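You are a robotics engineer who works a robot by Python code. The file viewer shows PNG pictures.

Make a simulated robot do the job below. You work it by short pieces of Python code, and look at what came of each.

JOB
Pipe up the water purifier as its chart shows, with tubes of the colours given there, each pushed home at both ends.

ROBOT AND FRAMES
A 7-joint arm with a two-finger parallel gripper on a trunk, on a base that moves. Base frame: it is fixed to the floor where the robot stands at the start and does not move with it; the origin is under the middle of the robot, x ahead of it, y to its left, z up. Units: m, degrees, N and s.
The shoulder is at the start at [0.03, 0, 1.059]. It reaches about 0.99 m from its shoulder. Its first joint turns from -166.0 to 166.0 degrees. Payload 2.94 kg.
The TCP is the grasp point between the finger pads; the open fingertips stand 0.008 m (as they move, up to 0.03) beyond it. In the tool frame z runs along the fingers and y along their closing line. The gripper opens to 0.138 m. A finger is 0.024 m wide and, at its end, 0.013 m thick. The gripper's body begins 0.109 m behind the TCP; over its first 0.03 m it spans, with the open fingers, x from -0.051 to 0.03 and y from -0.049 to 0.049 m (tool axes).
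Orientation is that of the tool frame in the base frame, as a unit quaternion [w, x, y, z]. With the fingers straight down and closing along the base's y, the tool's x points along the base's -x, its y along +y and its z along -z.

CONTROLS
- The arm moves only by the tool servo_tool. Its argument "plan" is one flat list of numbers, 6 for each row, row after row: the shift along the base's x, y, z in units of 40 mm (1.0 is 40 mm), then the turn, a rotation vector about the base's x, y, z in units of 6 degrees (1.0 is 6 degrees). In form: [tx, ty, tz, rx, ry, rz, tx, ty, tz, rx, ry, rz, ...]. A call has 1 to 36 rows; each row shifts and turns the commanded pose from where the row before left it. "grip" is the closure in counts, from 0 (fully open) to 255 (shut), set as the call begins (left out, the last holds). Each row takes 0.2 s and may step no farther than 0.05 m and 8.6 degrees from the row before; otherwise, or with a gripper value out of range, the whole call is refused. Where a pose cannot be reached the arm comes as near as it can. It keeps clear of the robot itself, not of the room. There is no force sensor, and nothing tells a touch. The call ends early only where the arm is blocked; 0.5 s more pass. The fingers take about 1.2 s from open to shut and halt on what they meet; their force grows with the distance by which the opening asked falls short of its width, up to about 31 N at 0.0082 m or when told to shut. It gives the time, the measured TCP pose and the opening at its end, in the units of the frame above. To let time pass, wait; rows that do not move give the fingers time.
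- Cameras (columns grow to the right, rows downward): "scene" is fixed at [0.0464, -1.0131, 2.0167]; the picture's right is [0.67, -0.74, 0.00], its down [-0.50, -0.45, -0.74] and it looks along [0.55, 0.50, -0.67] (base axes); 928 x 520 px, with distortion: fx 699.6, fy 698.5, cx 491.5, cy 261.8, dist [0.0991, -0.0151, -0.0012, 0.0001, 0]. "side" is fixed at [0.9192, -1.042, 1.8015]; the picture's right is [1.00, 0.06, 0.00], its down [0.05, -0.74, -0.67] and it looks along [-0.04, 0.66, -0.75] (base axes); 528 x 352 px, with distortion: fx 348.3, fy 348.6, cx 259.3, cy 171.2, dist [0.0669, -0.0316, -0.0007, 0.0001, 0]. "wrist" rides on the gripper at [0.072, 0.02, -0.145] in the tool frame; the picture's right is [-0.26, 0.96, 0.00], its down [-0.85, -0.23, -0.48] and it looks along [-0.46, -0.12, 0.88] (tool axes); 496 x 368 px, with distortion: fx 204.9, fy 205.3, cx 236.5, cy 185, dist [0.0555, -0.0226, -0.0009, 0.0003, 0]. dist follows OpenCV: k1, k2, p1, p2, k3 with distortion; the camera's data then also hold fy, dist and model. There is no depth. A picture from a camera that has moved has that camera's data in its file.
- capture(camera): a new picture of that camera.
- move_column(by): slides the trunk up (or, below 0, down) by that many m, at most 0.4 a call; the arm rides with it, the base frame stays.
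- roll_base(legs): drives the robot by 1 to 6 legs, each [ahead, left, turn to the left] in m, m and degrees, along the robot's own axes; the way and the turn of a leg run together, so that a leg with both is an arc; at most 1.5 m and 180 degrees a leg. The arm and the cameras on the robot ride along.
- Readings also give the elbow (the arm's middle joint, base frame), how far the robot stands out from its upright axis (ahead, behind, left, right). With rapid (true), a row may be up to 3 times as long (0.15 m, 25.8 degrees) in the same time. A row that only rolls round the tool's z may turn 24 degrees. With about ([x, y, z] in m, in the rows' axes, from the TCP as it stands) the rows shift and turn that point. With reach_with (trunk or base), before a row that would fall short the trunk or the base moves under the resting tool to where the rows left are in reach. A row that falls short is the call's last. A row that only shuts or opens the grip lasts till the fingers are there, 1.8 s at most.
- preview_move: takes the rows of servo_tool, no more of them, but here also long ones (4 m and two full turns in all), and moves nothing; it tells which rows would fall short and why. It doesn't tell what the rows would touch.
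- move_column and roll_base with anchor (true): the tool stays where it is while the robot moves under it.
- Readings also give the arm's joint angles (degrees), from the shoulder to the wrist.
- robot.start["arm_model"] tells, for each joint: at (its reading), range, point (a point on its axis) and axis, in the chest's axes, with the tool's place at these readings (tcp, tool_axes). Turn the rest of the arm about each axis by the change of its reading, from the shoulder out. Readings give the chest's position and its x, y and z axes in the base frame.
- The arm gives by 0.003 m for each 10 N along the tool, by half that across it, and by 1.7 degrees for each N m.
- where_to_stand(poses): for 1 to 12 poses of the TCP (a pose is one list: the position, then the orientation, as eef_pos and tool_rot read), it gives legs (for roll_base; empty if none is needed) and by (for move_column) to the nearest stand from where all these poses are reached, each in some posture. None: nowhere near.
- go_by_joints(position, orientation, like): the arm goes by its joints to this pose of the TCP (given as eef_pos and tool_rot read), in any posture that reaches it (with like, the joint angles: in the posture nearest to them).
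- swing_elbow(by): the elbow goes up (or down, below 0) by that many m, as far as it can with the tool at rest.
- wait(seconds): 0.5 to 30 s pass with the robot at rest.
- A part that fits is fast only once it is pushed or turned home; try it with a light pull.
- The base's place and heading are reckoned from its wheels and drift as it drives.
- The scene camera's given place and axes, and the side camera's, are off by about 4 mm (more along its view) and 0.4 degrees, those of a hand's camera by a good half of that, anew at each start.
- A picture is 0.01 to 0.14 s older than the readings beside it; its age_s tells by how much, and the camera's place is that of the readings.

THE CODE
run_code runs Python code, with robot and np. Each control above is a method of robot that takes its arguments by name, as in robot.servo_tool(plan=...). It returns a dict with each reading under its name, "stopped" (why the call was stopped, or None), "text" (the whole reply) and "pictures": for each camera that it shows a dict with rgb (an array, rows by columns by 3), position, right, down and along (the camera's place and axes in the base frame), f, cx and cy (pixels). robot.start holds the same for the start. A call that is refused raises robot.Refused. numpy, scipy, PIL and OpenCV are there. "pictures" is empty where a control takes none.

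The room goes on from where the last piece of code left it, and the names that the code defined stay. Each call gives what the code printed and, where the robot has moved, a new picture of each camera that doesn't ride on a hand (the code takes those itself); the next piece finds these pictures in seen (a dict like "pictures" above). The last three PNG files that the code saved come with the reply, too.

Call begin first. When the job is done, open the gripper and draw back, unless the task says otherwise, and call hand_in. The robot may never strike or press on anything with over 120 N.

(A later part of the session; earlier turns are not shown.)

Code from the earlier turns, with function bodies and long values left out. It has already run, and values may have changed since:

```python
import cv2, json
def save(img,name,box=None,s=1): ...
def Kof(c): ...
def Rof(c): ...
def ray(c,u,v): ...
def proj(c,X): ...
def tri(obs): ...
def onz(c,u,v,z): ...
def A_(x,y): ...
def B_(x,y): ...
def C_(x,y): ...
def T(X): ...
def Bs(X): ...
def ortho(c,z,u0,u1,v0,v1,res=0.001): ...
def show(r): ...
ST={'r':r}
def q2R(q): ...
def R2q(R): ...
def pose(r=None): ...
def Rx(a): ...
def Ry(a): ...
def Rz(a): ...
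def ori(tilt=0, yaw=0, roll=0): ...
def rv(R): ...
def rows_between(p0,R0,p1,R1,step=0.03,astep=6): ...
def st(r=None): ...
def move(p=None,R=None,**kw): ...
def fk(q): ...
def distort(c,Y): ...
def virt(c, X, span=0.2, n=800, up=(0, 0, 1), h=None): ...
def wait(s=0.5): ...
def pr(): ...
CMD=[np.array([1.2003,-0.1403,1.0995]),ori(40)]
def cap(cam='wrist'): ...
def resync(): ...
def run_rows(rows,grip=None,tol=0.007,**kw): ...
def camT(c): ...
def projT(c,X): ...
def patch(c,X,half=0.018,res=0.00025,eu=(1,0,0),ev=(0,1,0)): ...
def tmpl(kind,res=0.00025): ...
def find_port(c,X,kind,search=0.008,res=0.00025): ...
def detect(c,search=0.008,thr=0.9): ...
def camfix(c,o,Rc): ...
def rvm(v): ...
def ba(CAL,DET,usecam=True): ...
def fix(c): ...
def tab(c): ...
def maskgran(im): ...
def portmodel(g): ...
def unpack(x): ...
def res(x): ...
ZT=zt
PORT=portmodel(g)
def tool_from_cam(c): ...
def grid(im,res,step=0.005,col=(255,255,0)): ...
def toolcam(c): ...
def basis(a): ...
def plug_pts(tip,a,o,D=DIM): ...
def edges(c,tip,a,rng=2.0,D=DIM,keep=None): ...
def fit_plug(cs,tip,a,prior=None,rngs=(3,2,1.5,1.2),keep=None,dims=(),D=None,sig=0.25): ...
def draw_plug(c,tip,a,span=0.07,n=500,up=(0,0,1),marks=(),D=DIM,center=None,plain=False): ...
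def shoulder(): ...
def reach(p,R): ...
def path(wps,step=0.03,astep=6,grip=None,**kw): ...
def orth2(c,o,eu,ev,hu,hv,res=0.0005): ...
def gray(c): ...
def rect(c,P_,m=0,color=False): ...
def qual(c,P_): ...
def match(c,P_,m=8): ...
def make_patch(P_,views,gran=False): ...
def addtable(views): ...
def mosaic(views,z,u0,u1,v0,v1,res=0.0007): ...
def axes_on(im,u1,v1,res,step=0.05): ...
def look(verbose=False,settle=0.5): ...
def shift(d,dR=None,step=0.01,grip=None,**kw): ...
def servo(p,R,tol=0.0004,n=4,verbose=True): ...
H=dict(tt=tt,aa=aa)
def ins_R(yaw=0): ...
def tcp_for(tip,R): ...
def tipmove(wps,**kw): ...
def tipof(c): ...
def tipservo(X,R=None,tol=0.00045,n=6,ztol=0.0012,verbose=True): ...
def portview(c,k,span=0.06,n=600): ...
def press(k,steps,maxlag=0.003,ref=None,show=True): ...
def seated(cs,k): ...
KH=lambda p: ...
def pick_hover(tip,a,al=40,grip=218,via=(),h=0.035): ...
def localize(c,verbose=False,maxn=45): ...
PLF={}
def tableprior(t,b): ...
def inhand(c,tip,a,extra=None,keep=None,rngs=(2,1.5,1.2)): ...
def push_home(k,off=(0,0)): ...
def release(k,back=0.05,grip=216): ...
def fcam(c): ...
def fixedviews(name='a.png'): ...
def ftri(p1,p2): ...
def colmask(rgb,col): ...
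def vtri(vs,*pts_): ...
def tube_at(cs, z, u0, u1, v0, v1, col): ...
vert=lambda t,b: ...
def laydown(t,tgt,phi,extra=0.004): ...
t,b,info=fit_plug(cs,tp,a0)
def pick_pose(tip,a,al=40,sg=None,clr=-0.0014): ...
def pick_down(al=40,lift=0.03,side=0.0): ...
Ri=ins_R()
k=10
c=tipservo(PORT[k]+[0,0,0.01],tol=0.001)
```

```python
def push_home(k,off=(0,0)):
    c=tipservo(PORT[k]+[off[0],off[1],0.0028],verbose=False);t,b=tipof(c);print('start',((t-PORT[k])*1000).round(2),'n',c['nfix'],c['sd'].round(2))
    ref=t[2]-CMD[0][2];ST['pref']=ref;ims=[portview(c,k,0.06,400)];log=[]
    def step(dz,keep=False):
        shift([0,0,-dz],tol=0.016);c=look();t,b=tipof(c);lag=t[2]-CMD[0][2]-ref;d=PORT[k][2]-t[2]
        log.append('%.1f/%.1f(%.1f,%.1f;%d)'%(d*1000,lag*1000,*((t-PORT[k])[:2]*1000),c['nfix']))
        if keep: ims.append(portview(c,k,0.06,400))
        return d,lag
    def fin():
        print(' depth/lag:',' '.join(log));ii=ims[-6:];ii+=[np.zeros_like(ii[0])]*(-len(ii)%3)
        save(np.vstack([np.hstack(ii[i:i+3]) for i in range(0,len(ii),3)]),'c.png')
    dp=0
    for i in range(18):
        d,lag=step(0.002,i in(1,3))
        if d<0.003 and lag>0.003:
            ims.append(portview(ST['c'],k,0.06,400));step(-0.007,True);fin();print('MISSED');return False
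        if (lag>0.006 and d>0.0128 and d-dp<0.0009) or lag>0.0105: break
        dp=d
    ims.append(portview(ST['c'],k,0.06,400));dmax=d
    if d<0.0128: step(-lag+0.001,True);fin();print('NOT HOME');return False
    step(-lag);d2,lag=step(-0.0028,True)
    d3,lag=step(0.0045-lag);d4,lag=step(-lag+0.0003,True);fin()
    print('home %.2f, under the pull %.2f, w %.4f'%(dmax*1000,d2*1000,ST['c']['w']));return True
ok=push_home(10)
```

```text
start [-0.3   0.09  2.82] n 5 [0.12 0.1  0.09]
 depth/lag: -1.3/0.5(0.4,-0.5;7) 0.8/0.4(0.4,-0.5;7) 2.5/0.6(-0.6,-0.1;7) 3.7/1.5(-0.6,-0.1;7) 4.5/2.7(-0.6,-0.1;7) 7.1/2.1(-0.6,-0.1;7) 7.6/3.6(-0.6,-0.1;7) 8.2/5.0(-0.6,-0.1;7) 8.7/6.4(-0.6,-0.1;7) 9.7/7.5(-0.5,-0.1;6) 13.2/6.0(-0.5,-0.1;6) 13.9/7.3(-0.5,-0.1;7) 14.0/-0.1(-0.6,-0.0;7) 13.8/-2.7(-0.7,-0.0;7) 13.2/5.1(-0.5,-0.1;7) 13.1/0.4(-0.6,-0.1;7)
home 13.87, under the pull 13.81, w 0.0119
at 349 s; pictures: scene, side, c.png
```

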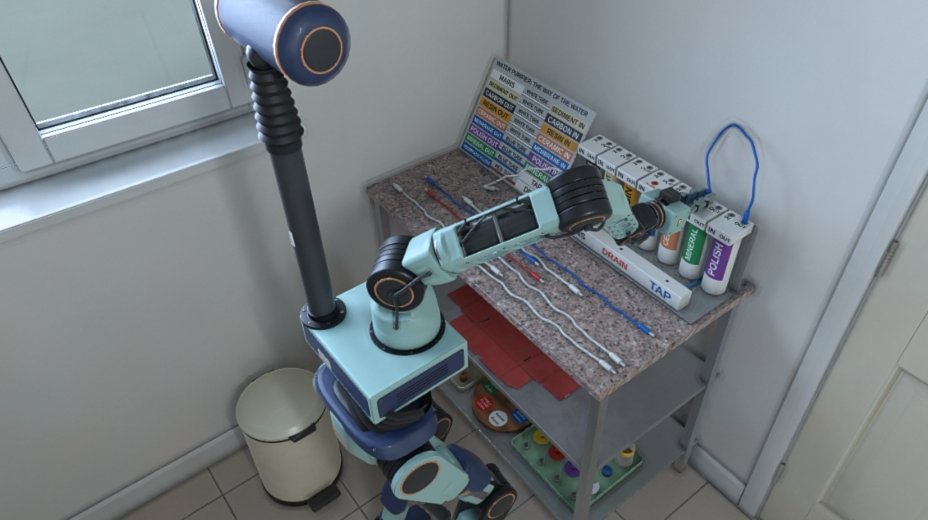

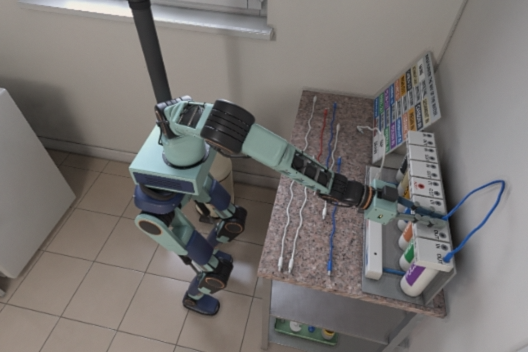

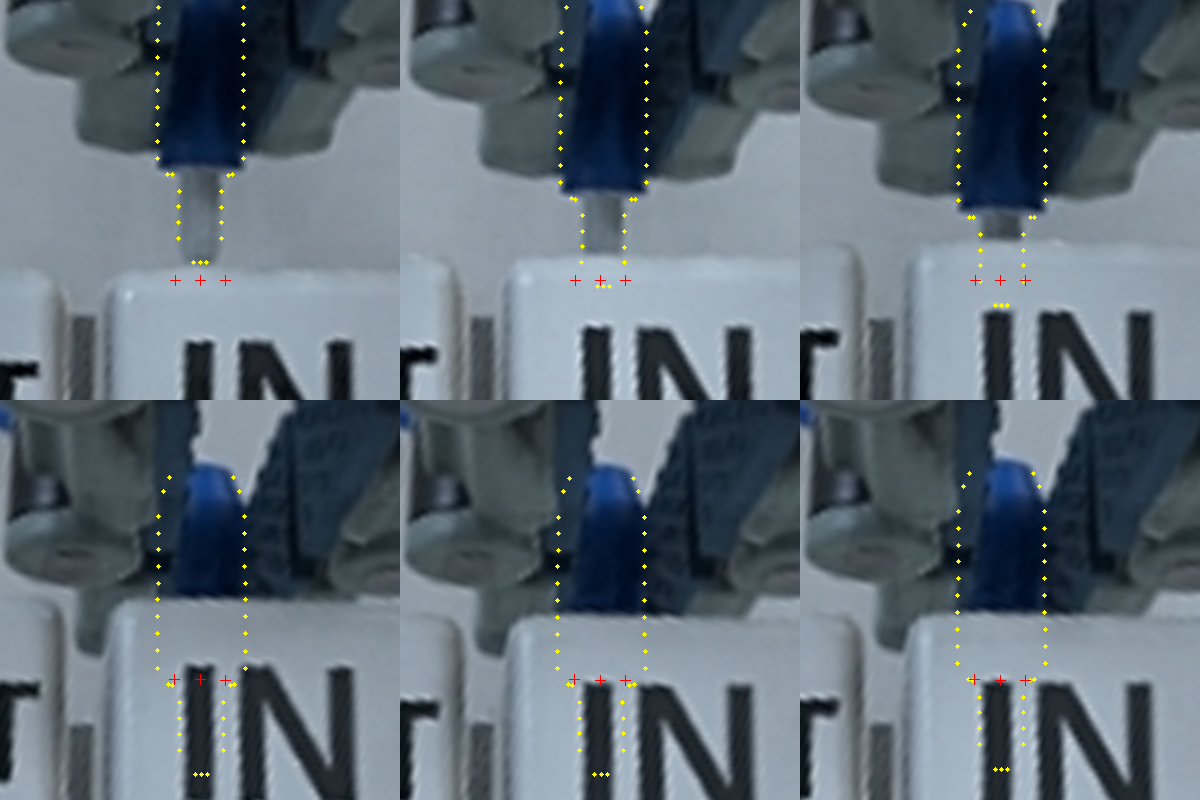

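```python
k=10
c,lag=press(k,[0.003,0.002,0.002,0.0015,-0.003,-0.003,-0.0015],0.0095,ST['pref'])
wait(3);c=look();print(((tipof(c)[0]-PORT[k])*1000).round(2))
```

```text
tip-port [ -0.57  -0.1  -13.07] lag 3.42 tilt [0.76 0.04] 0.0119 n 7
  tip-port [ -0.51  -0.09 -13.1 ] lag 5.39 tilt [0.9  0.05] 0.0119 n 7
  tip-port [ -0.5   -0.09 -13.06] lag 7.42 tilt [1.2  0.01] 0.0119 n 7
  tip-port [ -0.46  -0.08 -13.73] lag 8.26 tilt [ 1.25 -0.05] 0.0119 n 7
  tip-port [ -0.49  -0.09 -13.68] lag 5.31 tilt [ 1.02 -0.03] 0.0119 n 7
  tip-port [ -0.53  -0.03 -13.62] lag 2.37 tilt [0.7  0.02] 0.0119 n 7
  tip-port [ -0.56  -0.05 -13.7 ] lag 0.78 tilt [ 0.51 -0.02] 0.0119 n 7
[ -0.55  -0.05 -13.7 ]
at 359 s; pictures: scene, side, c.png
```

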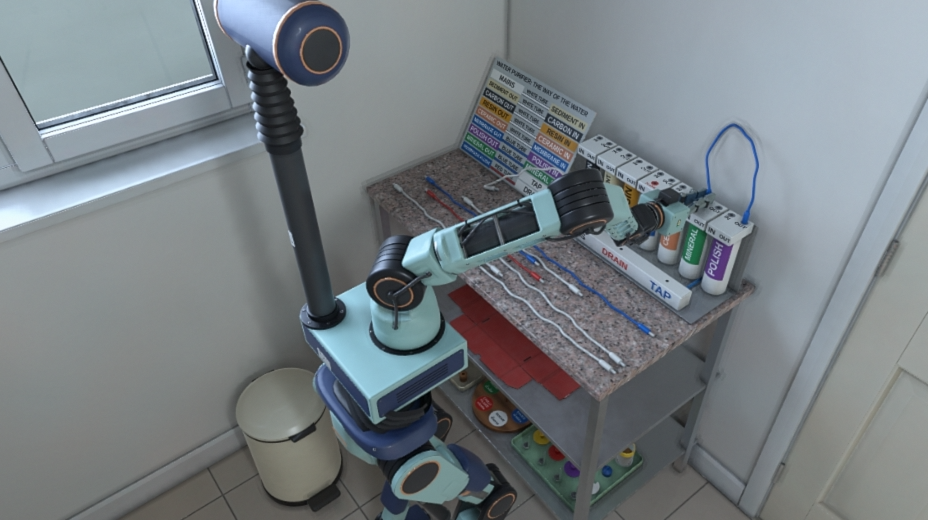

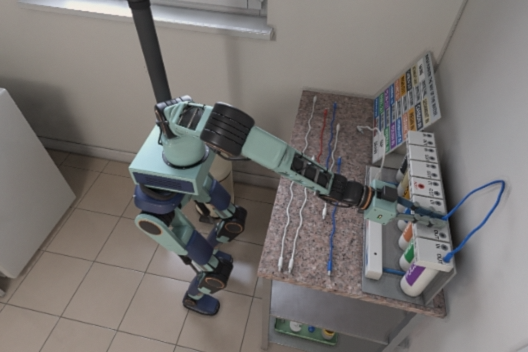

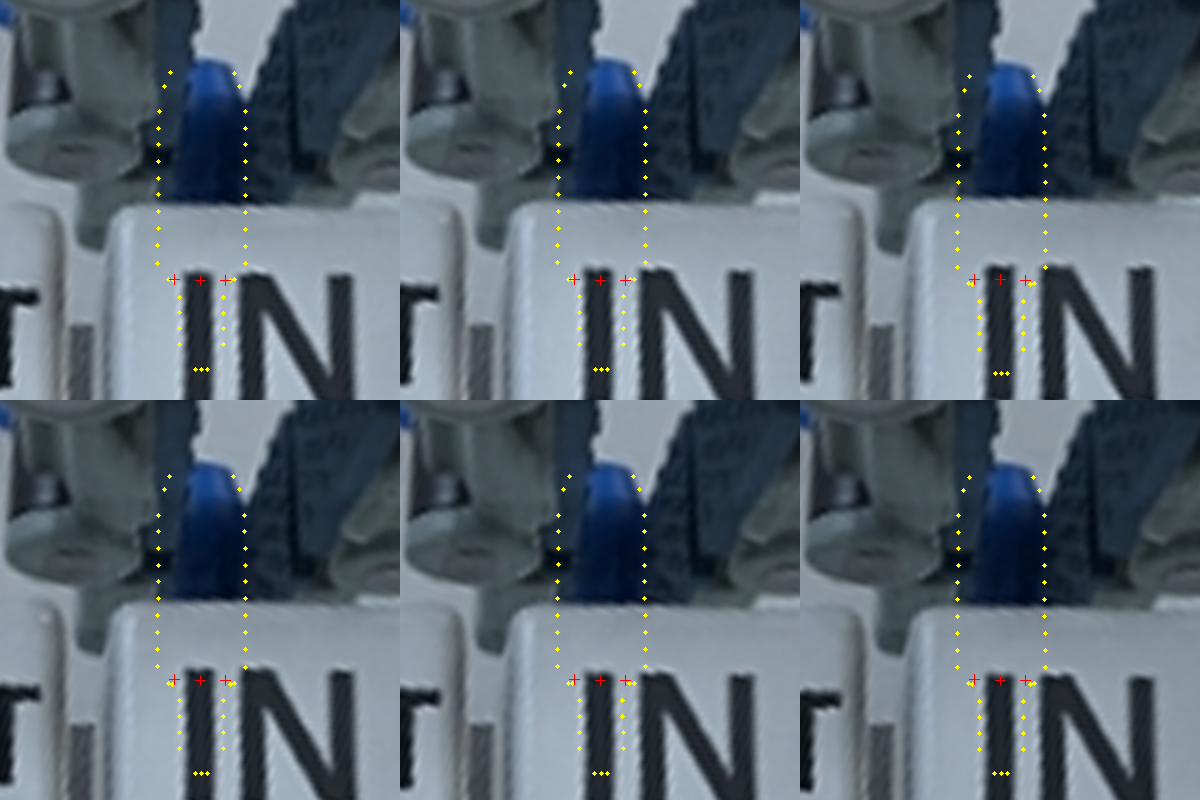

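```python
c,lag=press(k,[0.004,0.003,0.0015,0.001,-0.004,-0.003,-0.002],0.02,ST['pref'],show=False)
def release(k,back=0.05,grip=216):
    run_rows([[0]*6]*2,grip=grip);R=CMD[1];d=-R[:,2].copy()
    if d[2]<0.5: d[2]=0.5
    shift(back*d/np.linalg.norm(d),step=0.015)
    if R[2,2]>-0.5: move(CMD[0]+[-0.01,0,0.015],rvm(R[:,1]*np.radians(18))@R)
    c1=look(True);t,b=seated([c1],k)
    save(np.hstack([draw_plug(c1,t,b,0.07,500,center=PORT[k]+[0,0,0.015]),draw_plug(c1,t,b,0.07,500,center=PORT[k]+[0,0,0.015],plain=True)]),'b.png')
release(10);st();seated([ST['c']],13);fixedviews();
```

```text
tip-port [ -0.51  -0.07 -13.69] lag 4.79 tilt [ 0.81 -0.1 ] 0.0119 n 7
  tip-port [ -0.48  -0.07 -13.97] lag 7.52 tilt [ 1.11 -0.16] 0.0119 n 7
  tip-port [ -0.43  -0.04 -14.03] lag 8.95 tilt [ 1.24 -0.09] 0.0119 n 6
  tip-port [ -0.41  -0.07 -13.9 ] lag 10.08 tilt [ 1.42 -0.18] 0.0119 n 7
  tip-port [ -0.5   -0.05 -14.03] lag 5.95 tilt [ 0.81 -0.08] 0.0119 n 7
  tip-port [ -0.52  -0.05 -13.99] lag 2.99 tilt [ 0.59 -0.07] 0.0119 n 7
  tip-port [ -0.53  -0.05 -13.96] lag 1.03 tilt [ 0.35 -0.03] 0.0119 n 7
fix n 18 shift [ 1.66  0.66 -0.1 ] [ 0.04 -0.03  0.05] rms 0.78 sd [0.12 0.22 0.17]
seat 10 [  0.07   0.07 -14.02] [-0.4  0.6] 0.23
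t 369.1 p [ 1.3486 -0.2737  1.0716] z [ 0.874  0.004 -0.486] y [0.001 1.    0.01 ] w 0.0212 q [48.1, 34.8, 41.3, 109.7, 2.7, -16.1, -27.0] chest z 1.1393 
seat 13 [ -0.02  -0.13 -14.04] [-0.5 -0.3] 0.22
at 369 s; pictures: scene, side, b.png, a.png
```

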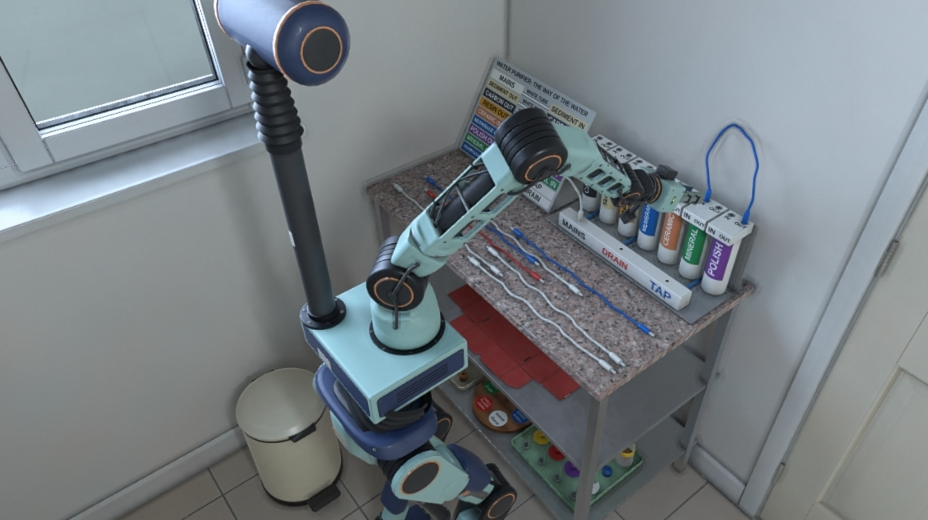

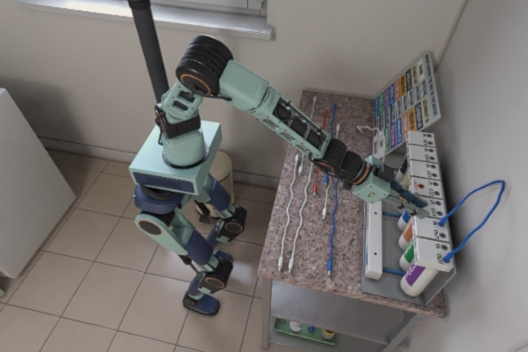

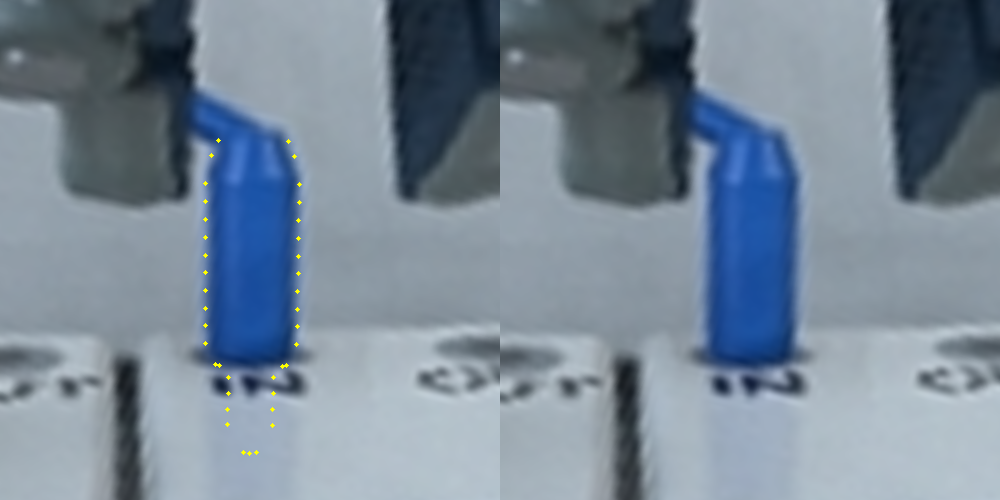

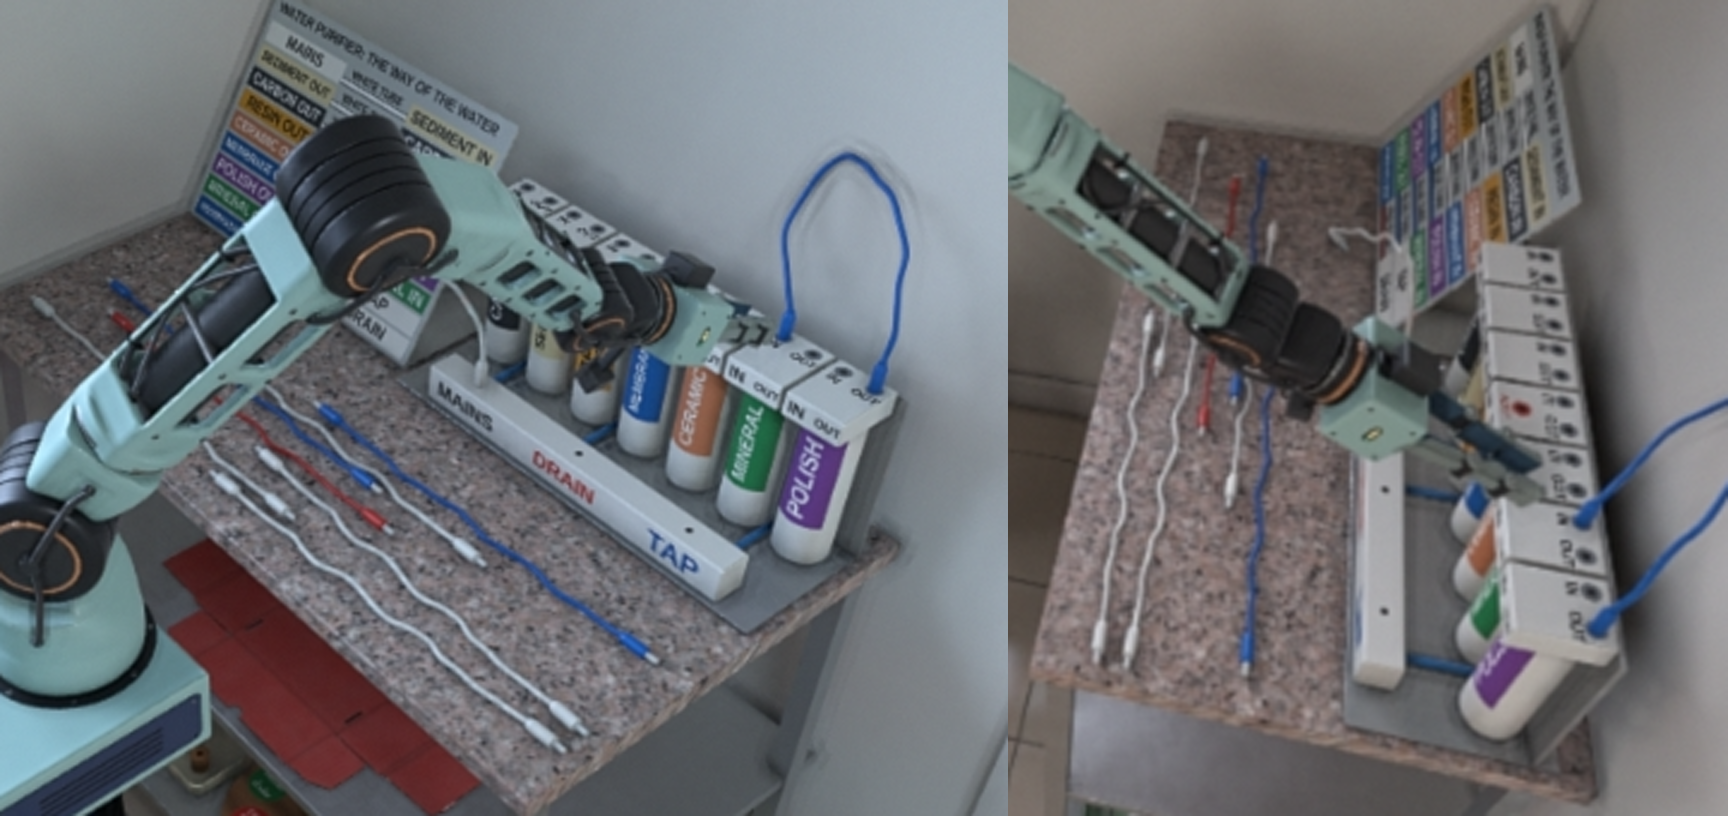

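```python
def push_home(k,off=(0,0)):
    c=tipservo(PORT[k]+[off[0],off[1],0.0028],verbose=False);t,b=tipof(c);print('start',((t-PORT[k])*1000).round(2),'n',c['nfix'],c['sd'].round(2))
    ref=t[2]-CMD[0][2];ST['pref']=ref;ims=[portview(c,k,0.06,400)];log=[]
    def step(dz,keep=False):
        shift([0,0,-dz],tol=0.016);c=look();t,b=tipof(c);lag=t[2]-CMD[0][2]-ref;d=PORT[k][2]-t[2]
        log.append('%.1f/%.1f(%.1f,%.1f;%d)'%(d*1000,lag*1000,*((t-PORT[k])[:2]*1000),c['nfix']))
        if keep: ims.append(portview(c,k,0.06,400))
        return d,lag
    def fin():
        print(' depth/lag:',' '.join(log));ii=ims[-6:];ii+=[np.zeros_like(ii[0])]*(-len(ii)%3)
        save(np.vstack([np.hstack(ii[i:i+3]) for i in range(0,len(ii),3)]),'c.png')
    dp=0;top=0.008 if k in ('M','D','T') else 0.0092
    for i in range(18):
        d,lag=step(0.002,i in(1,3))
        if d<0.003 and lag>0.003:
            ims.append(portview(ST['c'],k,0.06,400));step(-0.007,True);fin();print('MISSED');return False
        if (lag>top-0.001 and d>0.0128 and d-dp<0.0005) or lag>0.0105: break
        dp=d
    ims.append(portview(ST['c'],k,0.06,400));dmax=d
    if d<0.0128: step(-lag+0.001,True);fin();print('NOT HOME');return False
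    step(-lag);d2,lag=step(-0.0018,True)
    d3,lag=step(0.005-lag);d3,lag=step(top-lag);d4,lag=step(-lag+0.0008,True);fin()
    print('home %.2f, under the pull %.2f, at last %.2f, w %.4f'%(dmax*1000,d2*1000,d4*1000,ST['c']['w']));return abs(d4-dmax)<0.0004 or d4>dmax
t,b=PLF['b1R']
c=pick_hover(t,b,40,via=[([1.24,-0.28,1.08],ori(45,0)),([1.18,-0.32,0.98],ori(5,40))]);st()
pick_down(40)
Ri=ins_R()
tipmove([([1.18,-0.40,0.93],None),([1.19,-0.44,1.02],ori(25,35)),([1.19,-0.42,1.14],ori(40,10))],step=0.02,astep=5);wait(3);st()
fixedviews();
```

```text
fix n 30 shift [-0.23 -1.24 -0.03] [ 0.02 -0.03 -0.  ] rms 0.81 sd [0.17 0.17 0.08]
plug [ 1.177  -0.3776  0.8086] [-0.0126 -0.9999  0.0073] rms 0.92 [39]
t 375.4 p [ 1.1795 -0.3404  0.8626] z [ 0.003 -0.637 -0.771] y [-1.    -0.003 -0.002] w 0.0205 q [14.1, 50.4, 16.5, 98.5, -69.2, 57.5, -40.1] chest z 1.1393 
moved [ 0.5 -0.3 -0. ] rms 0.85
down [ 0.25 -0.01  0.16]
w 0.0136 tt [0.0193 0.0006 0.0443] alpha 39.8 [0.7684 0.0051 0.6399] rms 0.86 [27] tip beyond fingers 16.4
t 391.9 p [ 1.1768 -0.4278  1.1828] z [ 0.638  0.111 -0.762] y [-0.17   0.985  0.001] w 0.0136 q [82.1, 17.5, 48.6, 98.0, 22.9, 43.8, -60.5] chest z 1.1391
at 392 s; pictures: scene, side, b.png, a.png
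```

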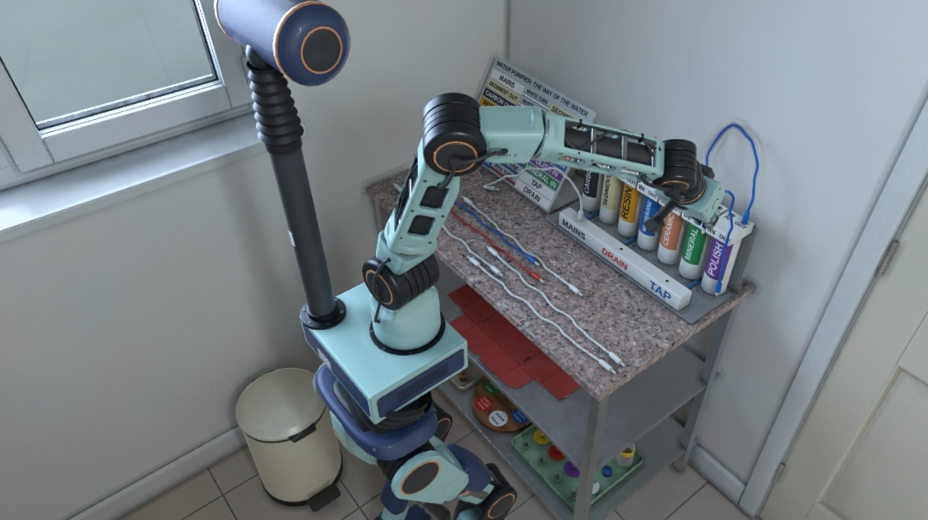

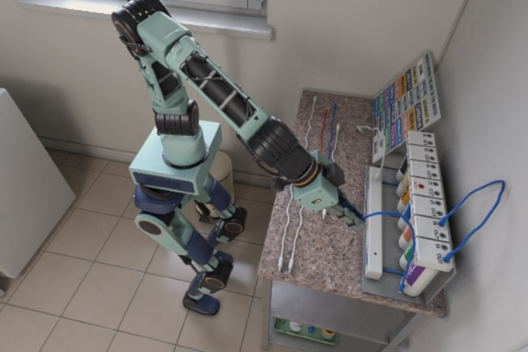

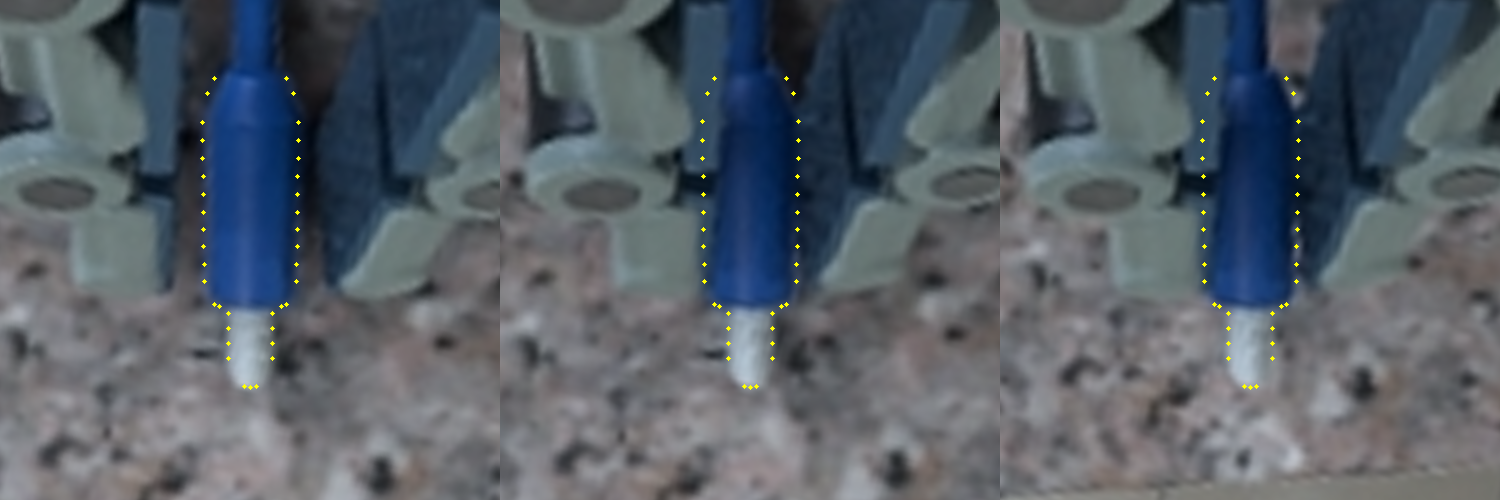

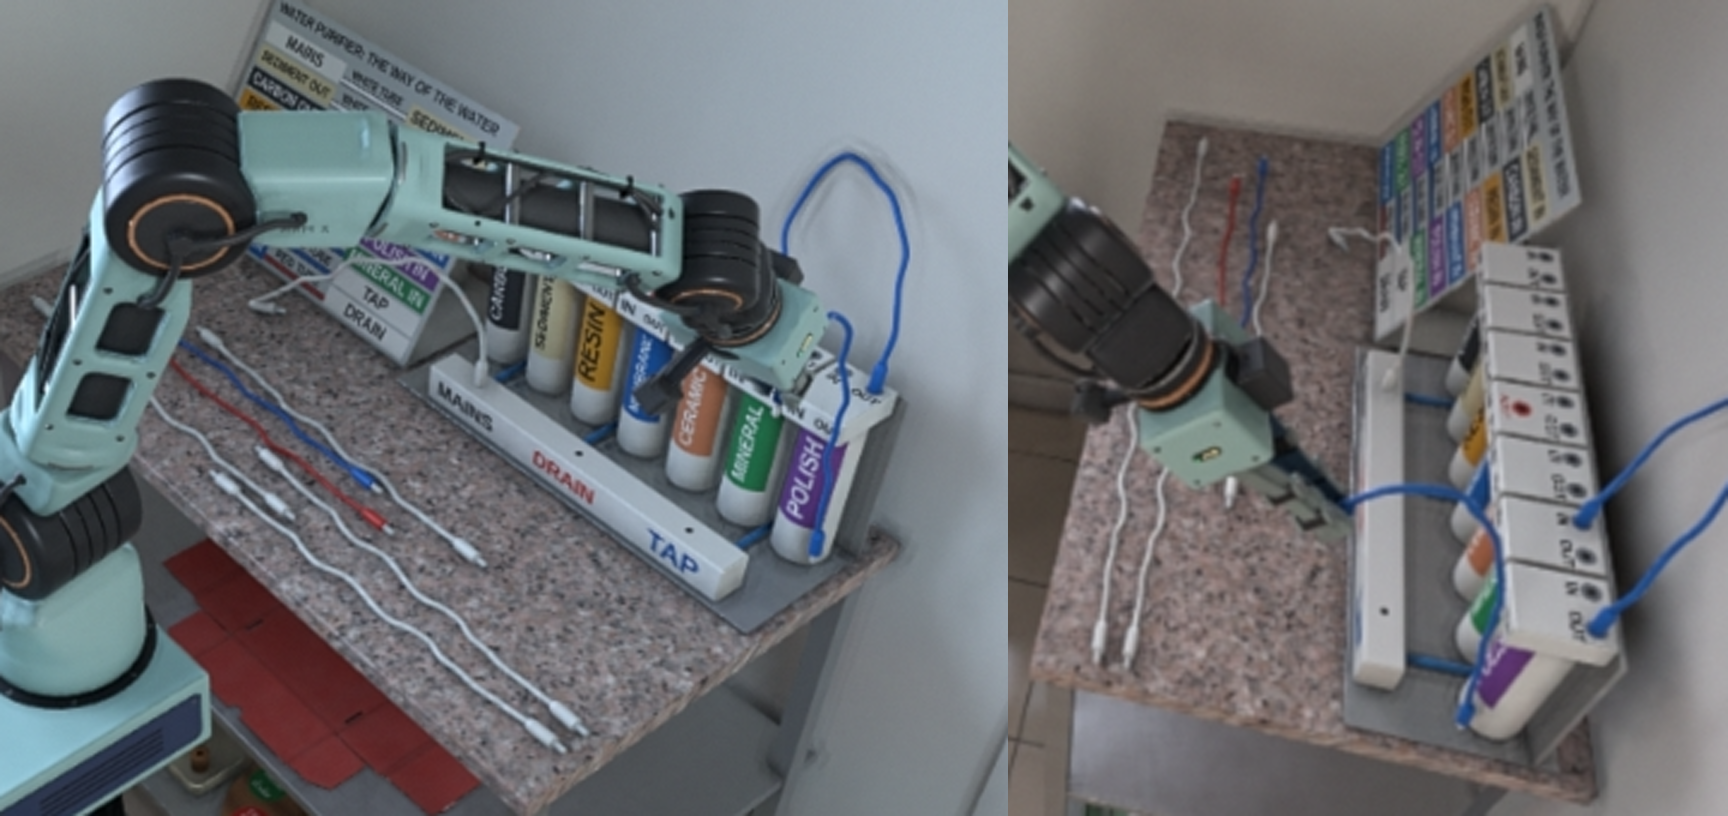

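```python
print(ftri((817,542),(1464,713)))
tipmove([([1.14,-0.42,1.14],None),([1.14,-0.42,1.13],Rx(-20)@Ri)],step=0.015,astep=3);wait(3);st()
fixedviews();c=look();save(c['rgb'][::-1,::-1],'b.png',s=2)
```

```text
(array([ 1.367 , -0.4017,  0.8715]), [0.0011, 0.0011])
t 401.0 p [ 1.1192 -0.4106  1.1708] z [ 0.774 -0.224 -0.592] y [ 0.007  0.938 -0.346] w 0.0136 q [95.2, -8.9, 52.0, 129.5, 83.7, 25.9, -119.1] chest z 1.139
at 403 s; pictures: scene, side, a.png, b.png
```

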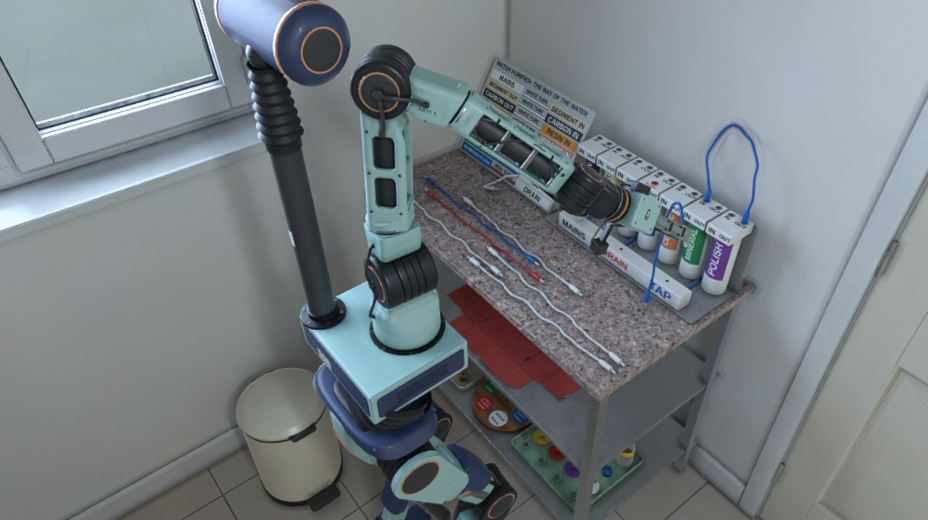

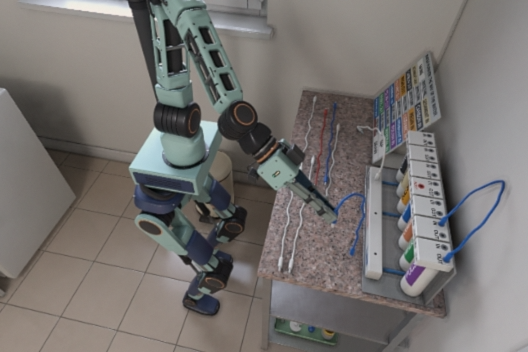

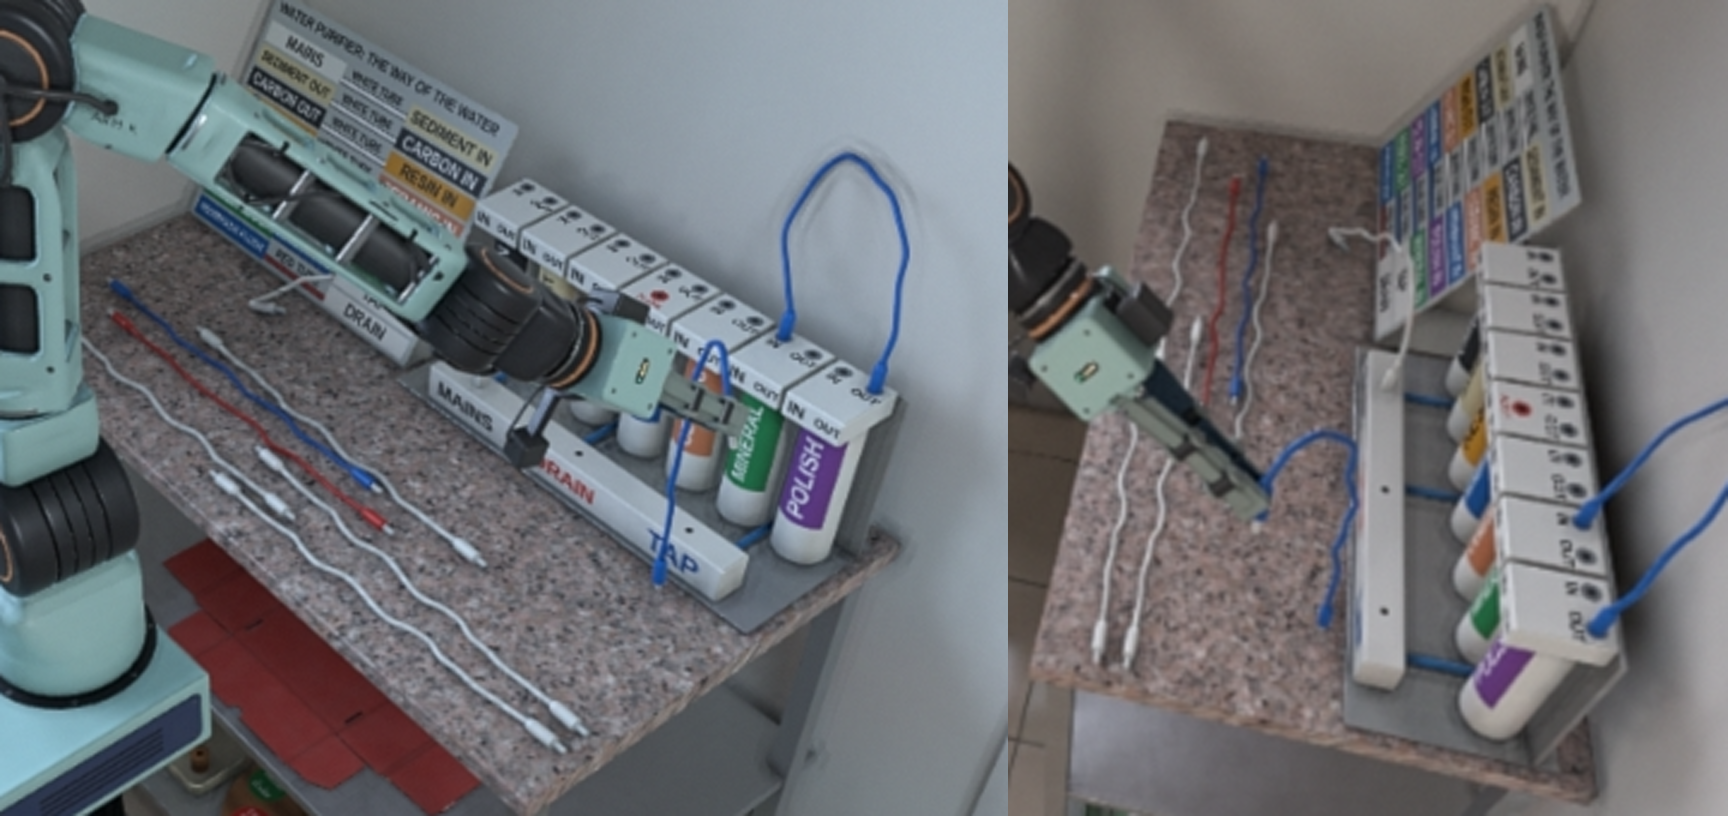

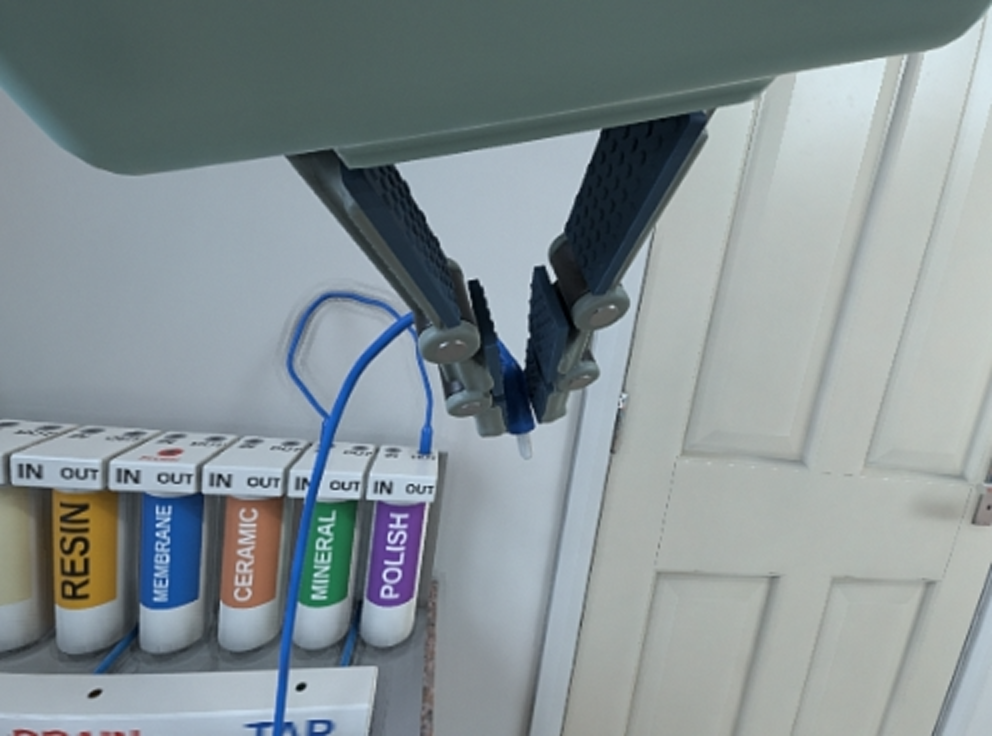

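```python
print(ftri((660,573),(1326,616)))
Rl=Rx(-20)@Ri;k=12
tipmove([([1.08,-0.39,1.125],Rl)],step=0.012);wait(2)
tipmove([([1.08,-0.39,1.095],Rl),([1.14,-0.39,1.07],Rl),([1.25,-0.39,1.05],Rx(-10)@Ri)],step=0.012,astep=3);st()
fixedviews('b.png')
tipmove([([1.35,-0.355,1.035],Ri),(PORT[k]+[0,0,0.014],Ri)],step=0.015,astep=3);st()
c=tipservo(PORT[k]+[0,0,0.008],tol=0.001)
fixedviews();save(np.hstack([cv2.resize(c['rgb'][::-1,::-1],(809,600),interpolation=cv2.INTER_CUBIC),portview(c,k)]),'c.png')
```

```text
(array([ 1.2474, -0.314 ,  0.8368]), [0.0015, 0.0015])
t 416.2 p [ 1.2297 -0.3856  1.0926] z [ 0.772 -0.118 -0.625] y [ 0.001  0.983 -0.184] w 0.0136 q [70.6, 20.8, 47.4, 118.3, 119.0, 3.0, -154.5] chest z 1.1391 
t 421.3 p [ 1.4079 -0.3473  1.0734] z [ 0.773 -0.009 -0.634] y [ 0.002  1.    -0.011] w 0.0136 q [53.5, 50.4, 54.8, 84.2, 115.2, -18.8, -154.0] chest z 1.1391 
 tip e [-2.26  2.84 -5.62] [0.29 0.47 0.  ] n 8 [0.14 0.17 0.16]
 tip e [-0.37  0.45 -0.99] [0.26 0.49 0.  ] n 13 [0.11 0.13 0.14]
at 424 s; pictures: scene, side, b.png, a.png, c.png
```

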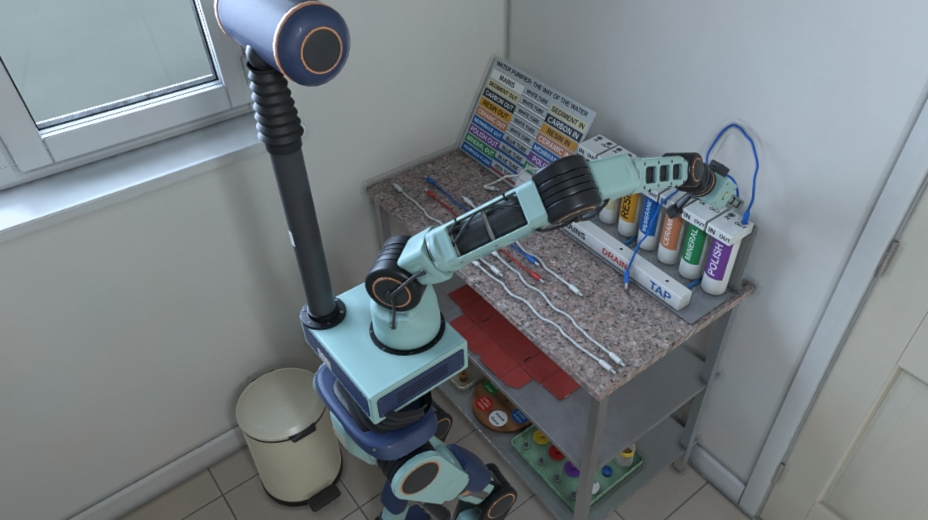

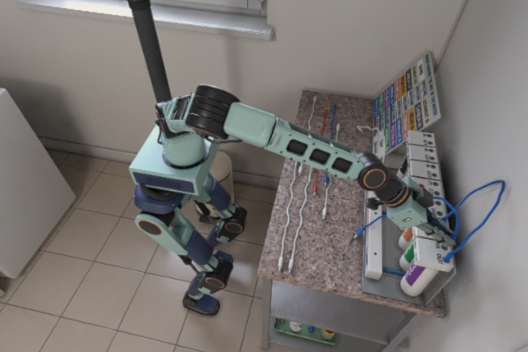

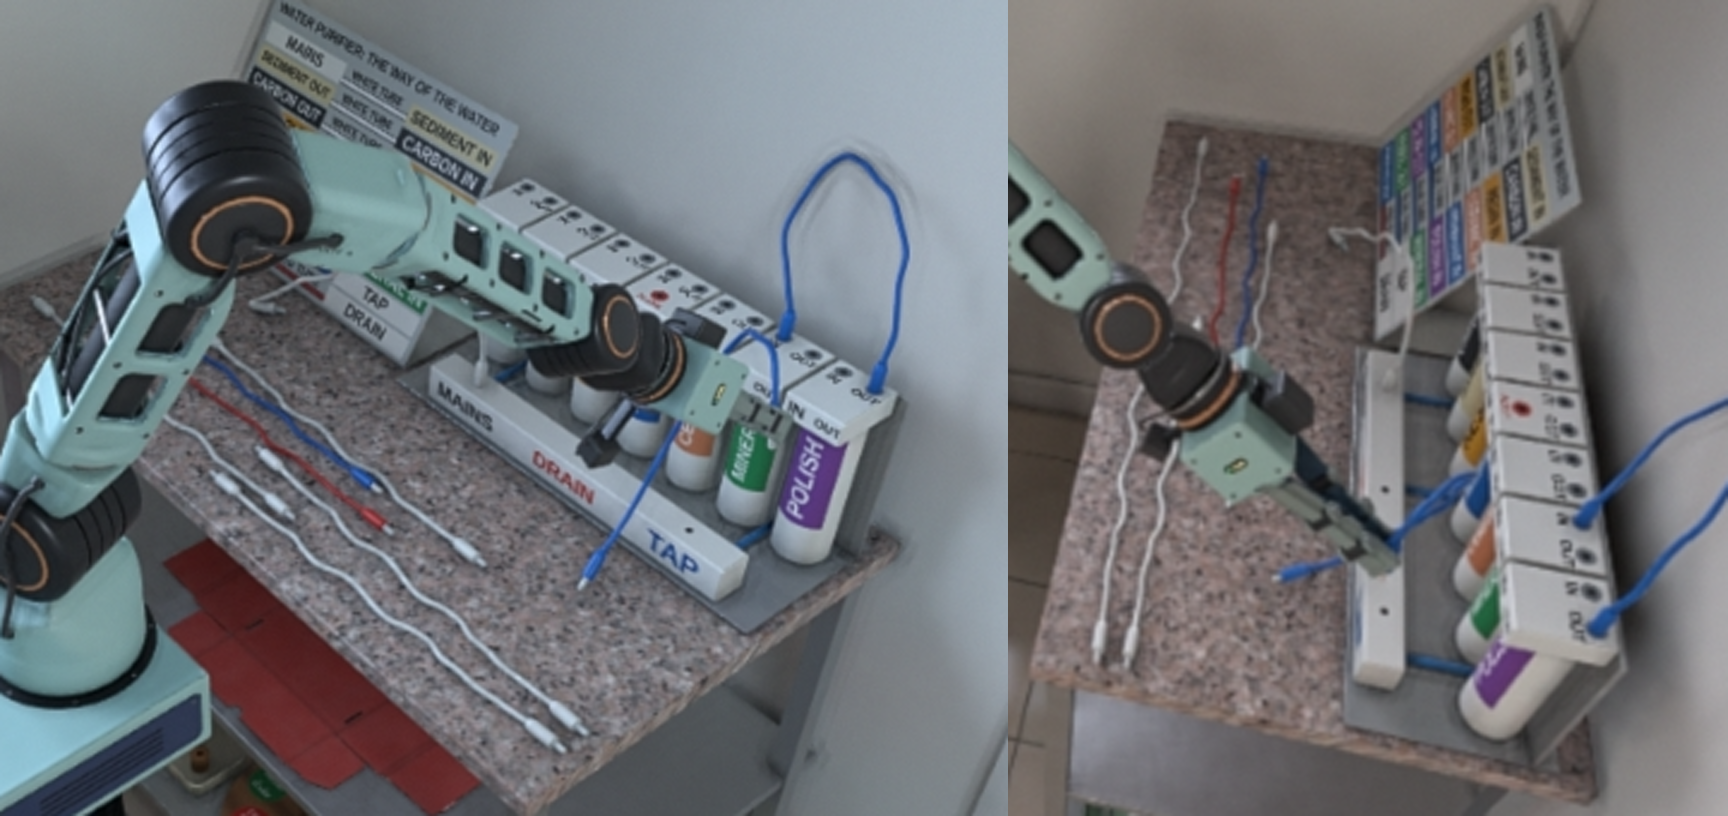

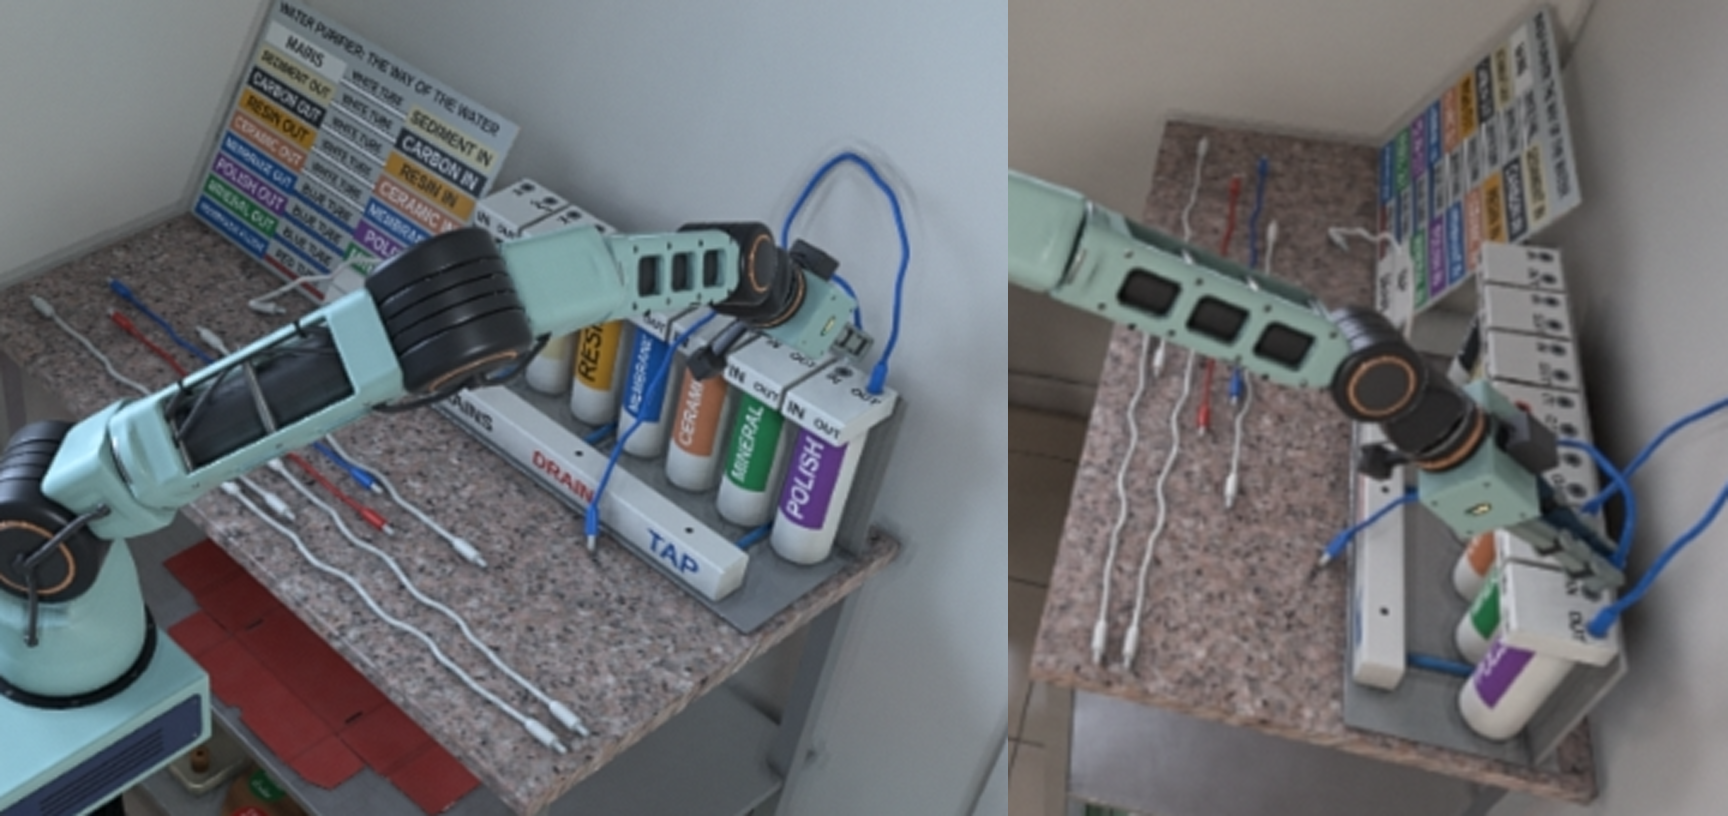

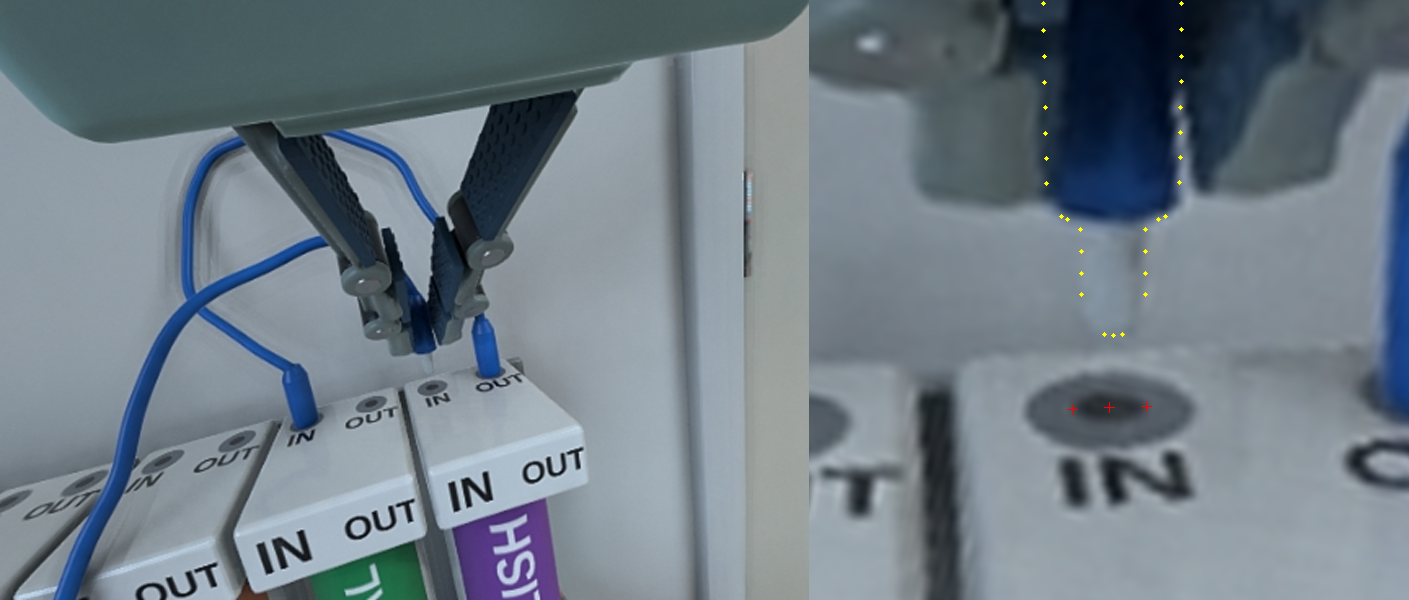

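```python
ok=push_home(12,(0,-0.0003))
if ok:
    release(12);st()
    path([([1.25,-0.36,1.12],None)],step=0.025);fixedviews();st()
```

```text
start [-0.29 -0.19  2.32] n 12 [0.12 0.16 0.14]
 depth/lag: -0.8/0.5(-0.2,-0.3;12) 1.1/0.6(-0.2,-0.4;12) 2.4/1.3(-0.3,0.1;12) 3.7/1.9(-0.2,0.2;11) 4.7/3.0(-0.1,0.2;5) 7.3/2.3(-0.2,0.1;6) 7.8/3.9(-0.2,0.2;9) 8.3/5.4(-0.2,0.1;11) 8.9/6.8(-0.2,0.1;11) 9.5/8.2(-0.0,0.1;5) 13.3/6.4(-0.1,0.0;9) 13.7/8.0(-0.0,-0.0;10) 13.8/9.9(-0.1,-0.0;10) 13.8/-0.0(-0.5,-0.0;10) 13.8/-1.8(-0.7,-0.1;10) 13.8/5.0(-0.4,-0.1;10) 13.8/9.2(-0.2,-0.1;10) 13.8/0.8(-0.3,-0.1;5)
home 13.78, under the pull 13.77, at last 13.83, w 0.0136
fix n 18 shift [0.58 0.23 0.09] [ 0.01 -0.01  0.  ] rms 0.64 sd [0.14 0.14 0.15]
seat 12 [ -0.01  -0.11 -14.97] [-0.4 -0.3] 0.3
t 451.7 p [ 1.3646 -0.3444  1.0776] z [ 0.774 -0.005 -0.633] y [ 0.     1.    -0.007] w 0.0212 q [57.5, 43.2, 53.0, 93.8, 117.6, -13.4, -152.1] chest z 1.1383 
t 453.1 p [ 1.2534 -0.3633  1.1198] z [ 0.773 -0.006 -0.634] y [ 0.002  1.    -0.006] w 0.0212 q [86.9, 37.6, 76.2, 111.9, 116.7, -15.2, -154.2] chest z 1.1389
at 453 s; pictures: scene, side, c.png, b.png, a.png
```

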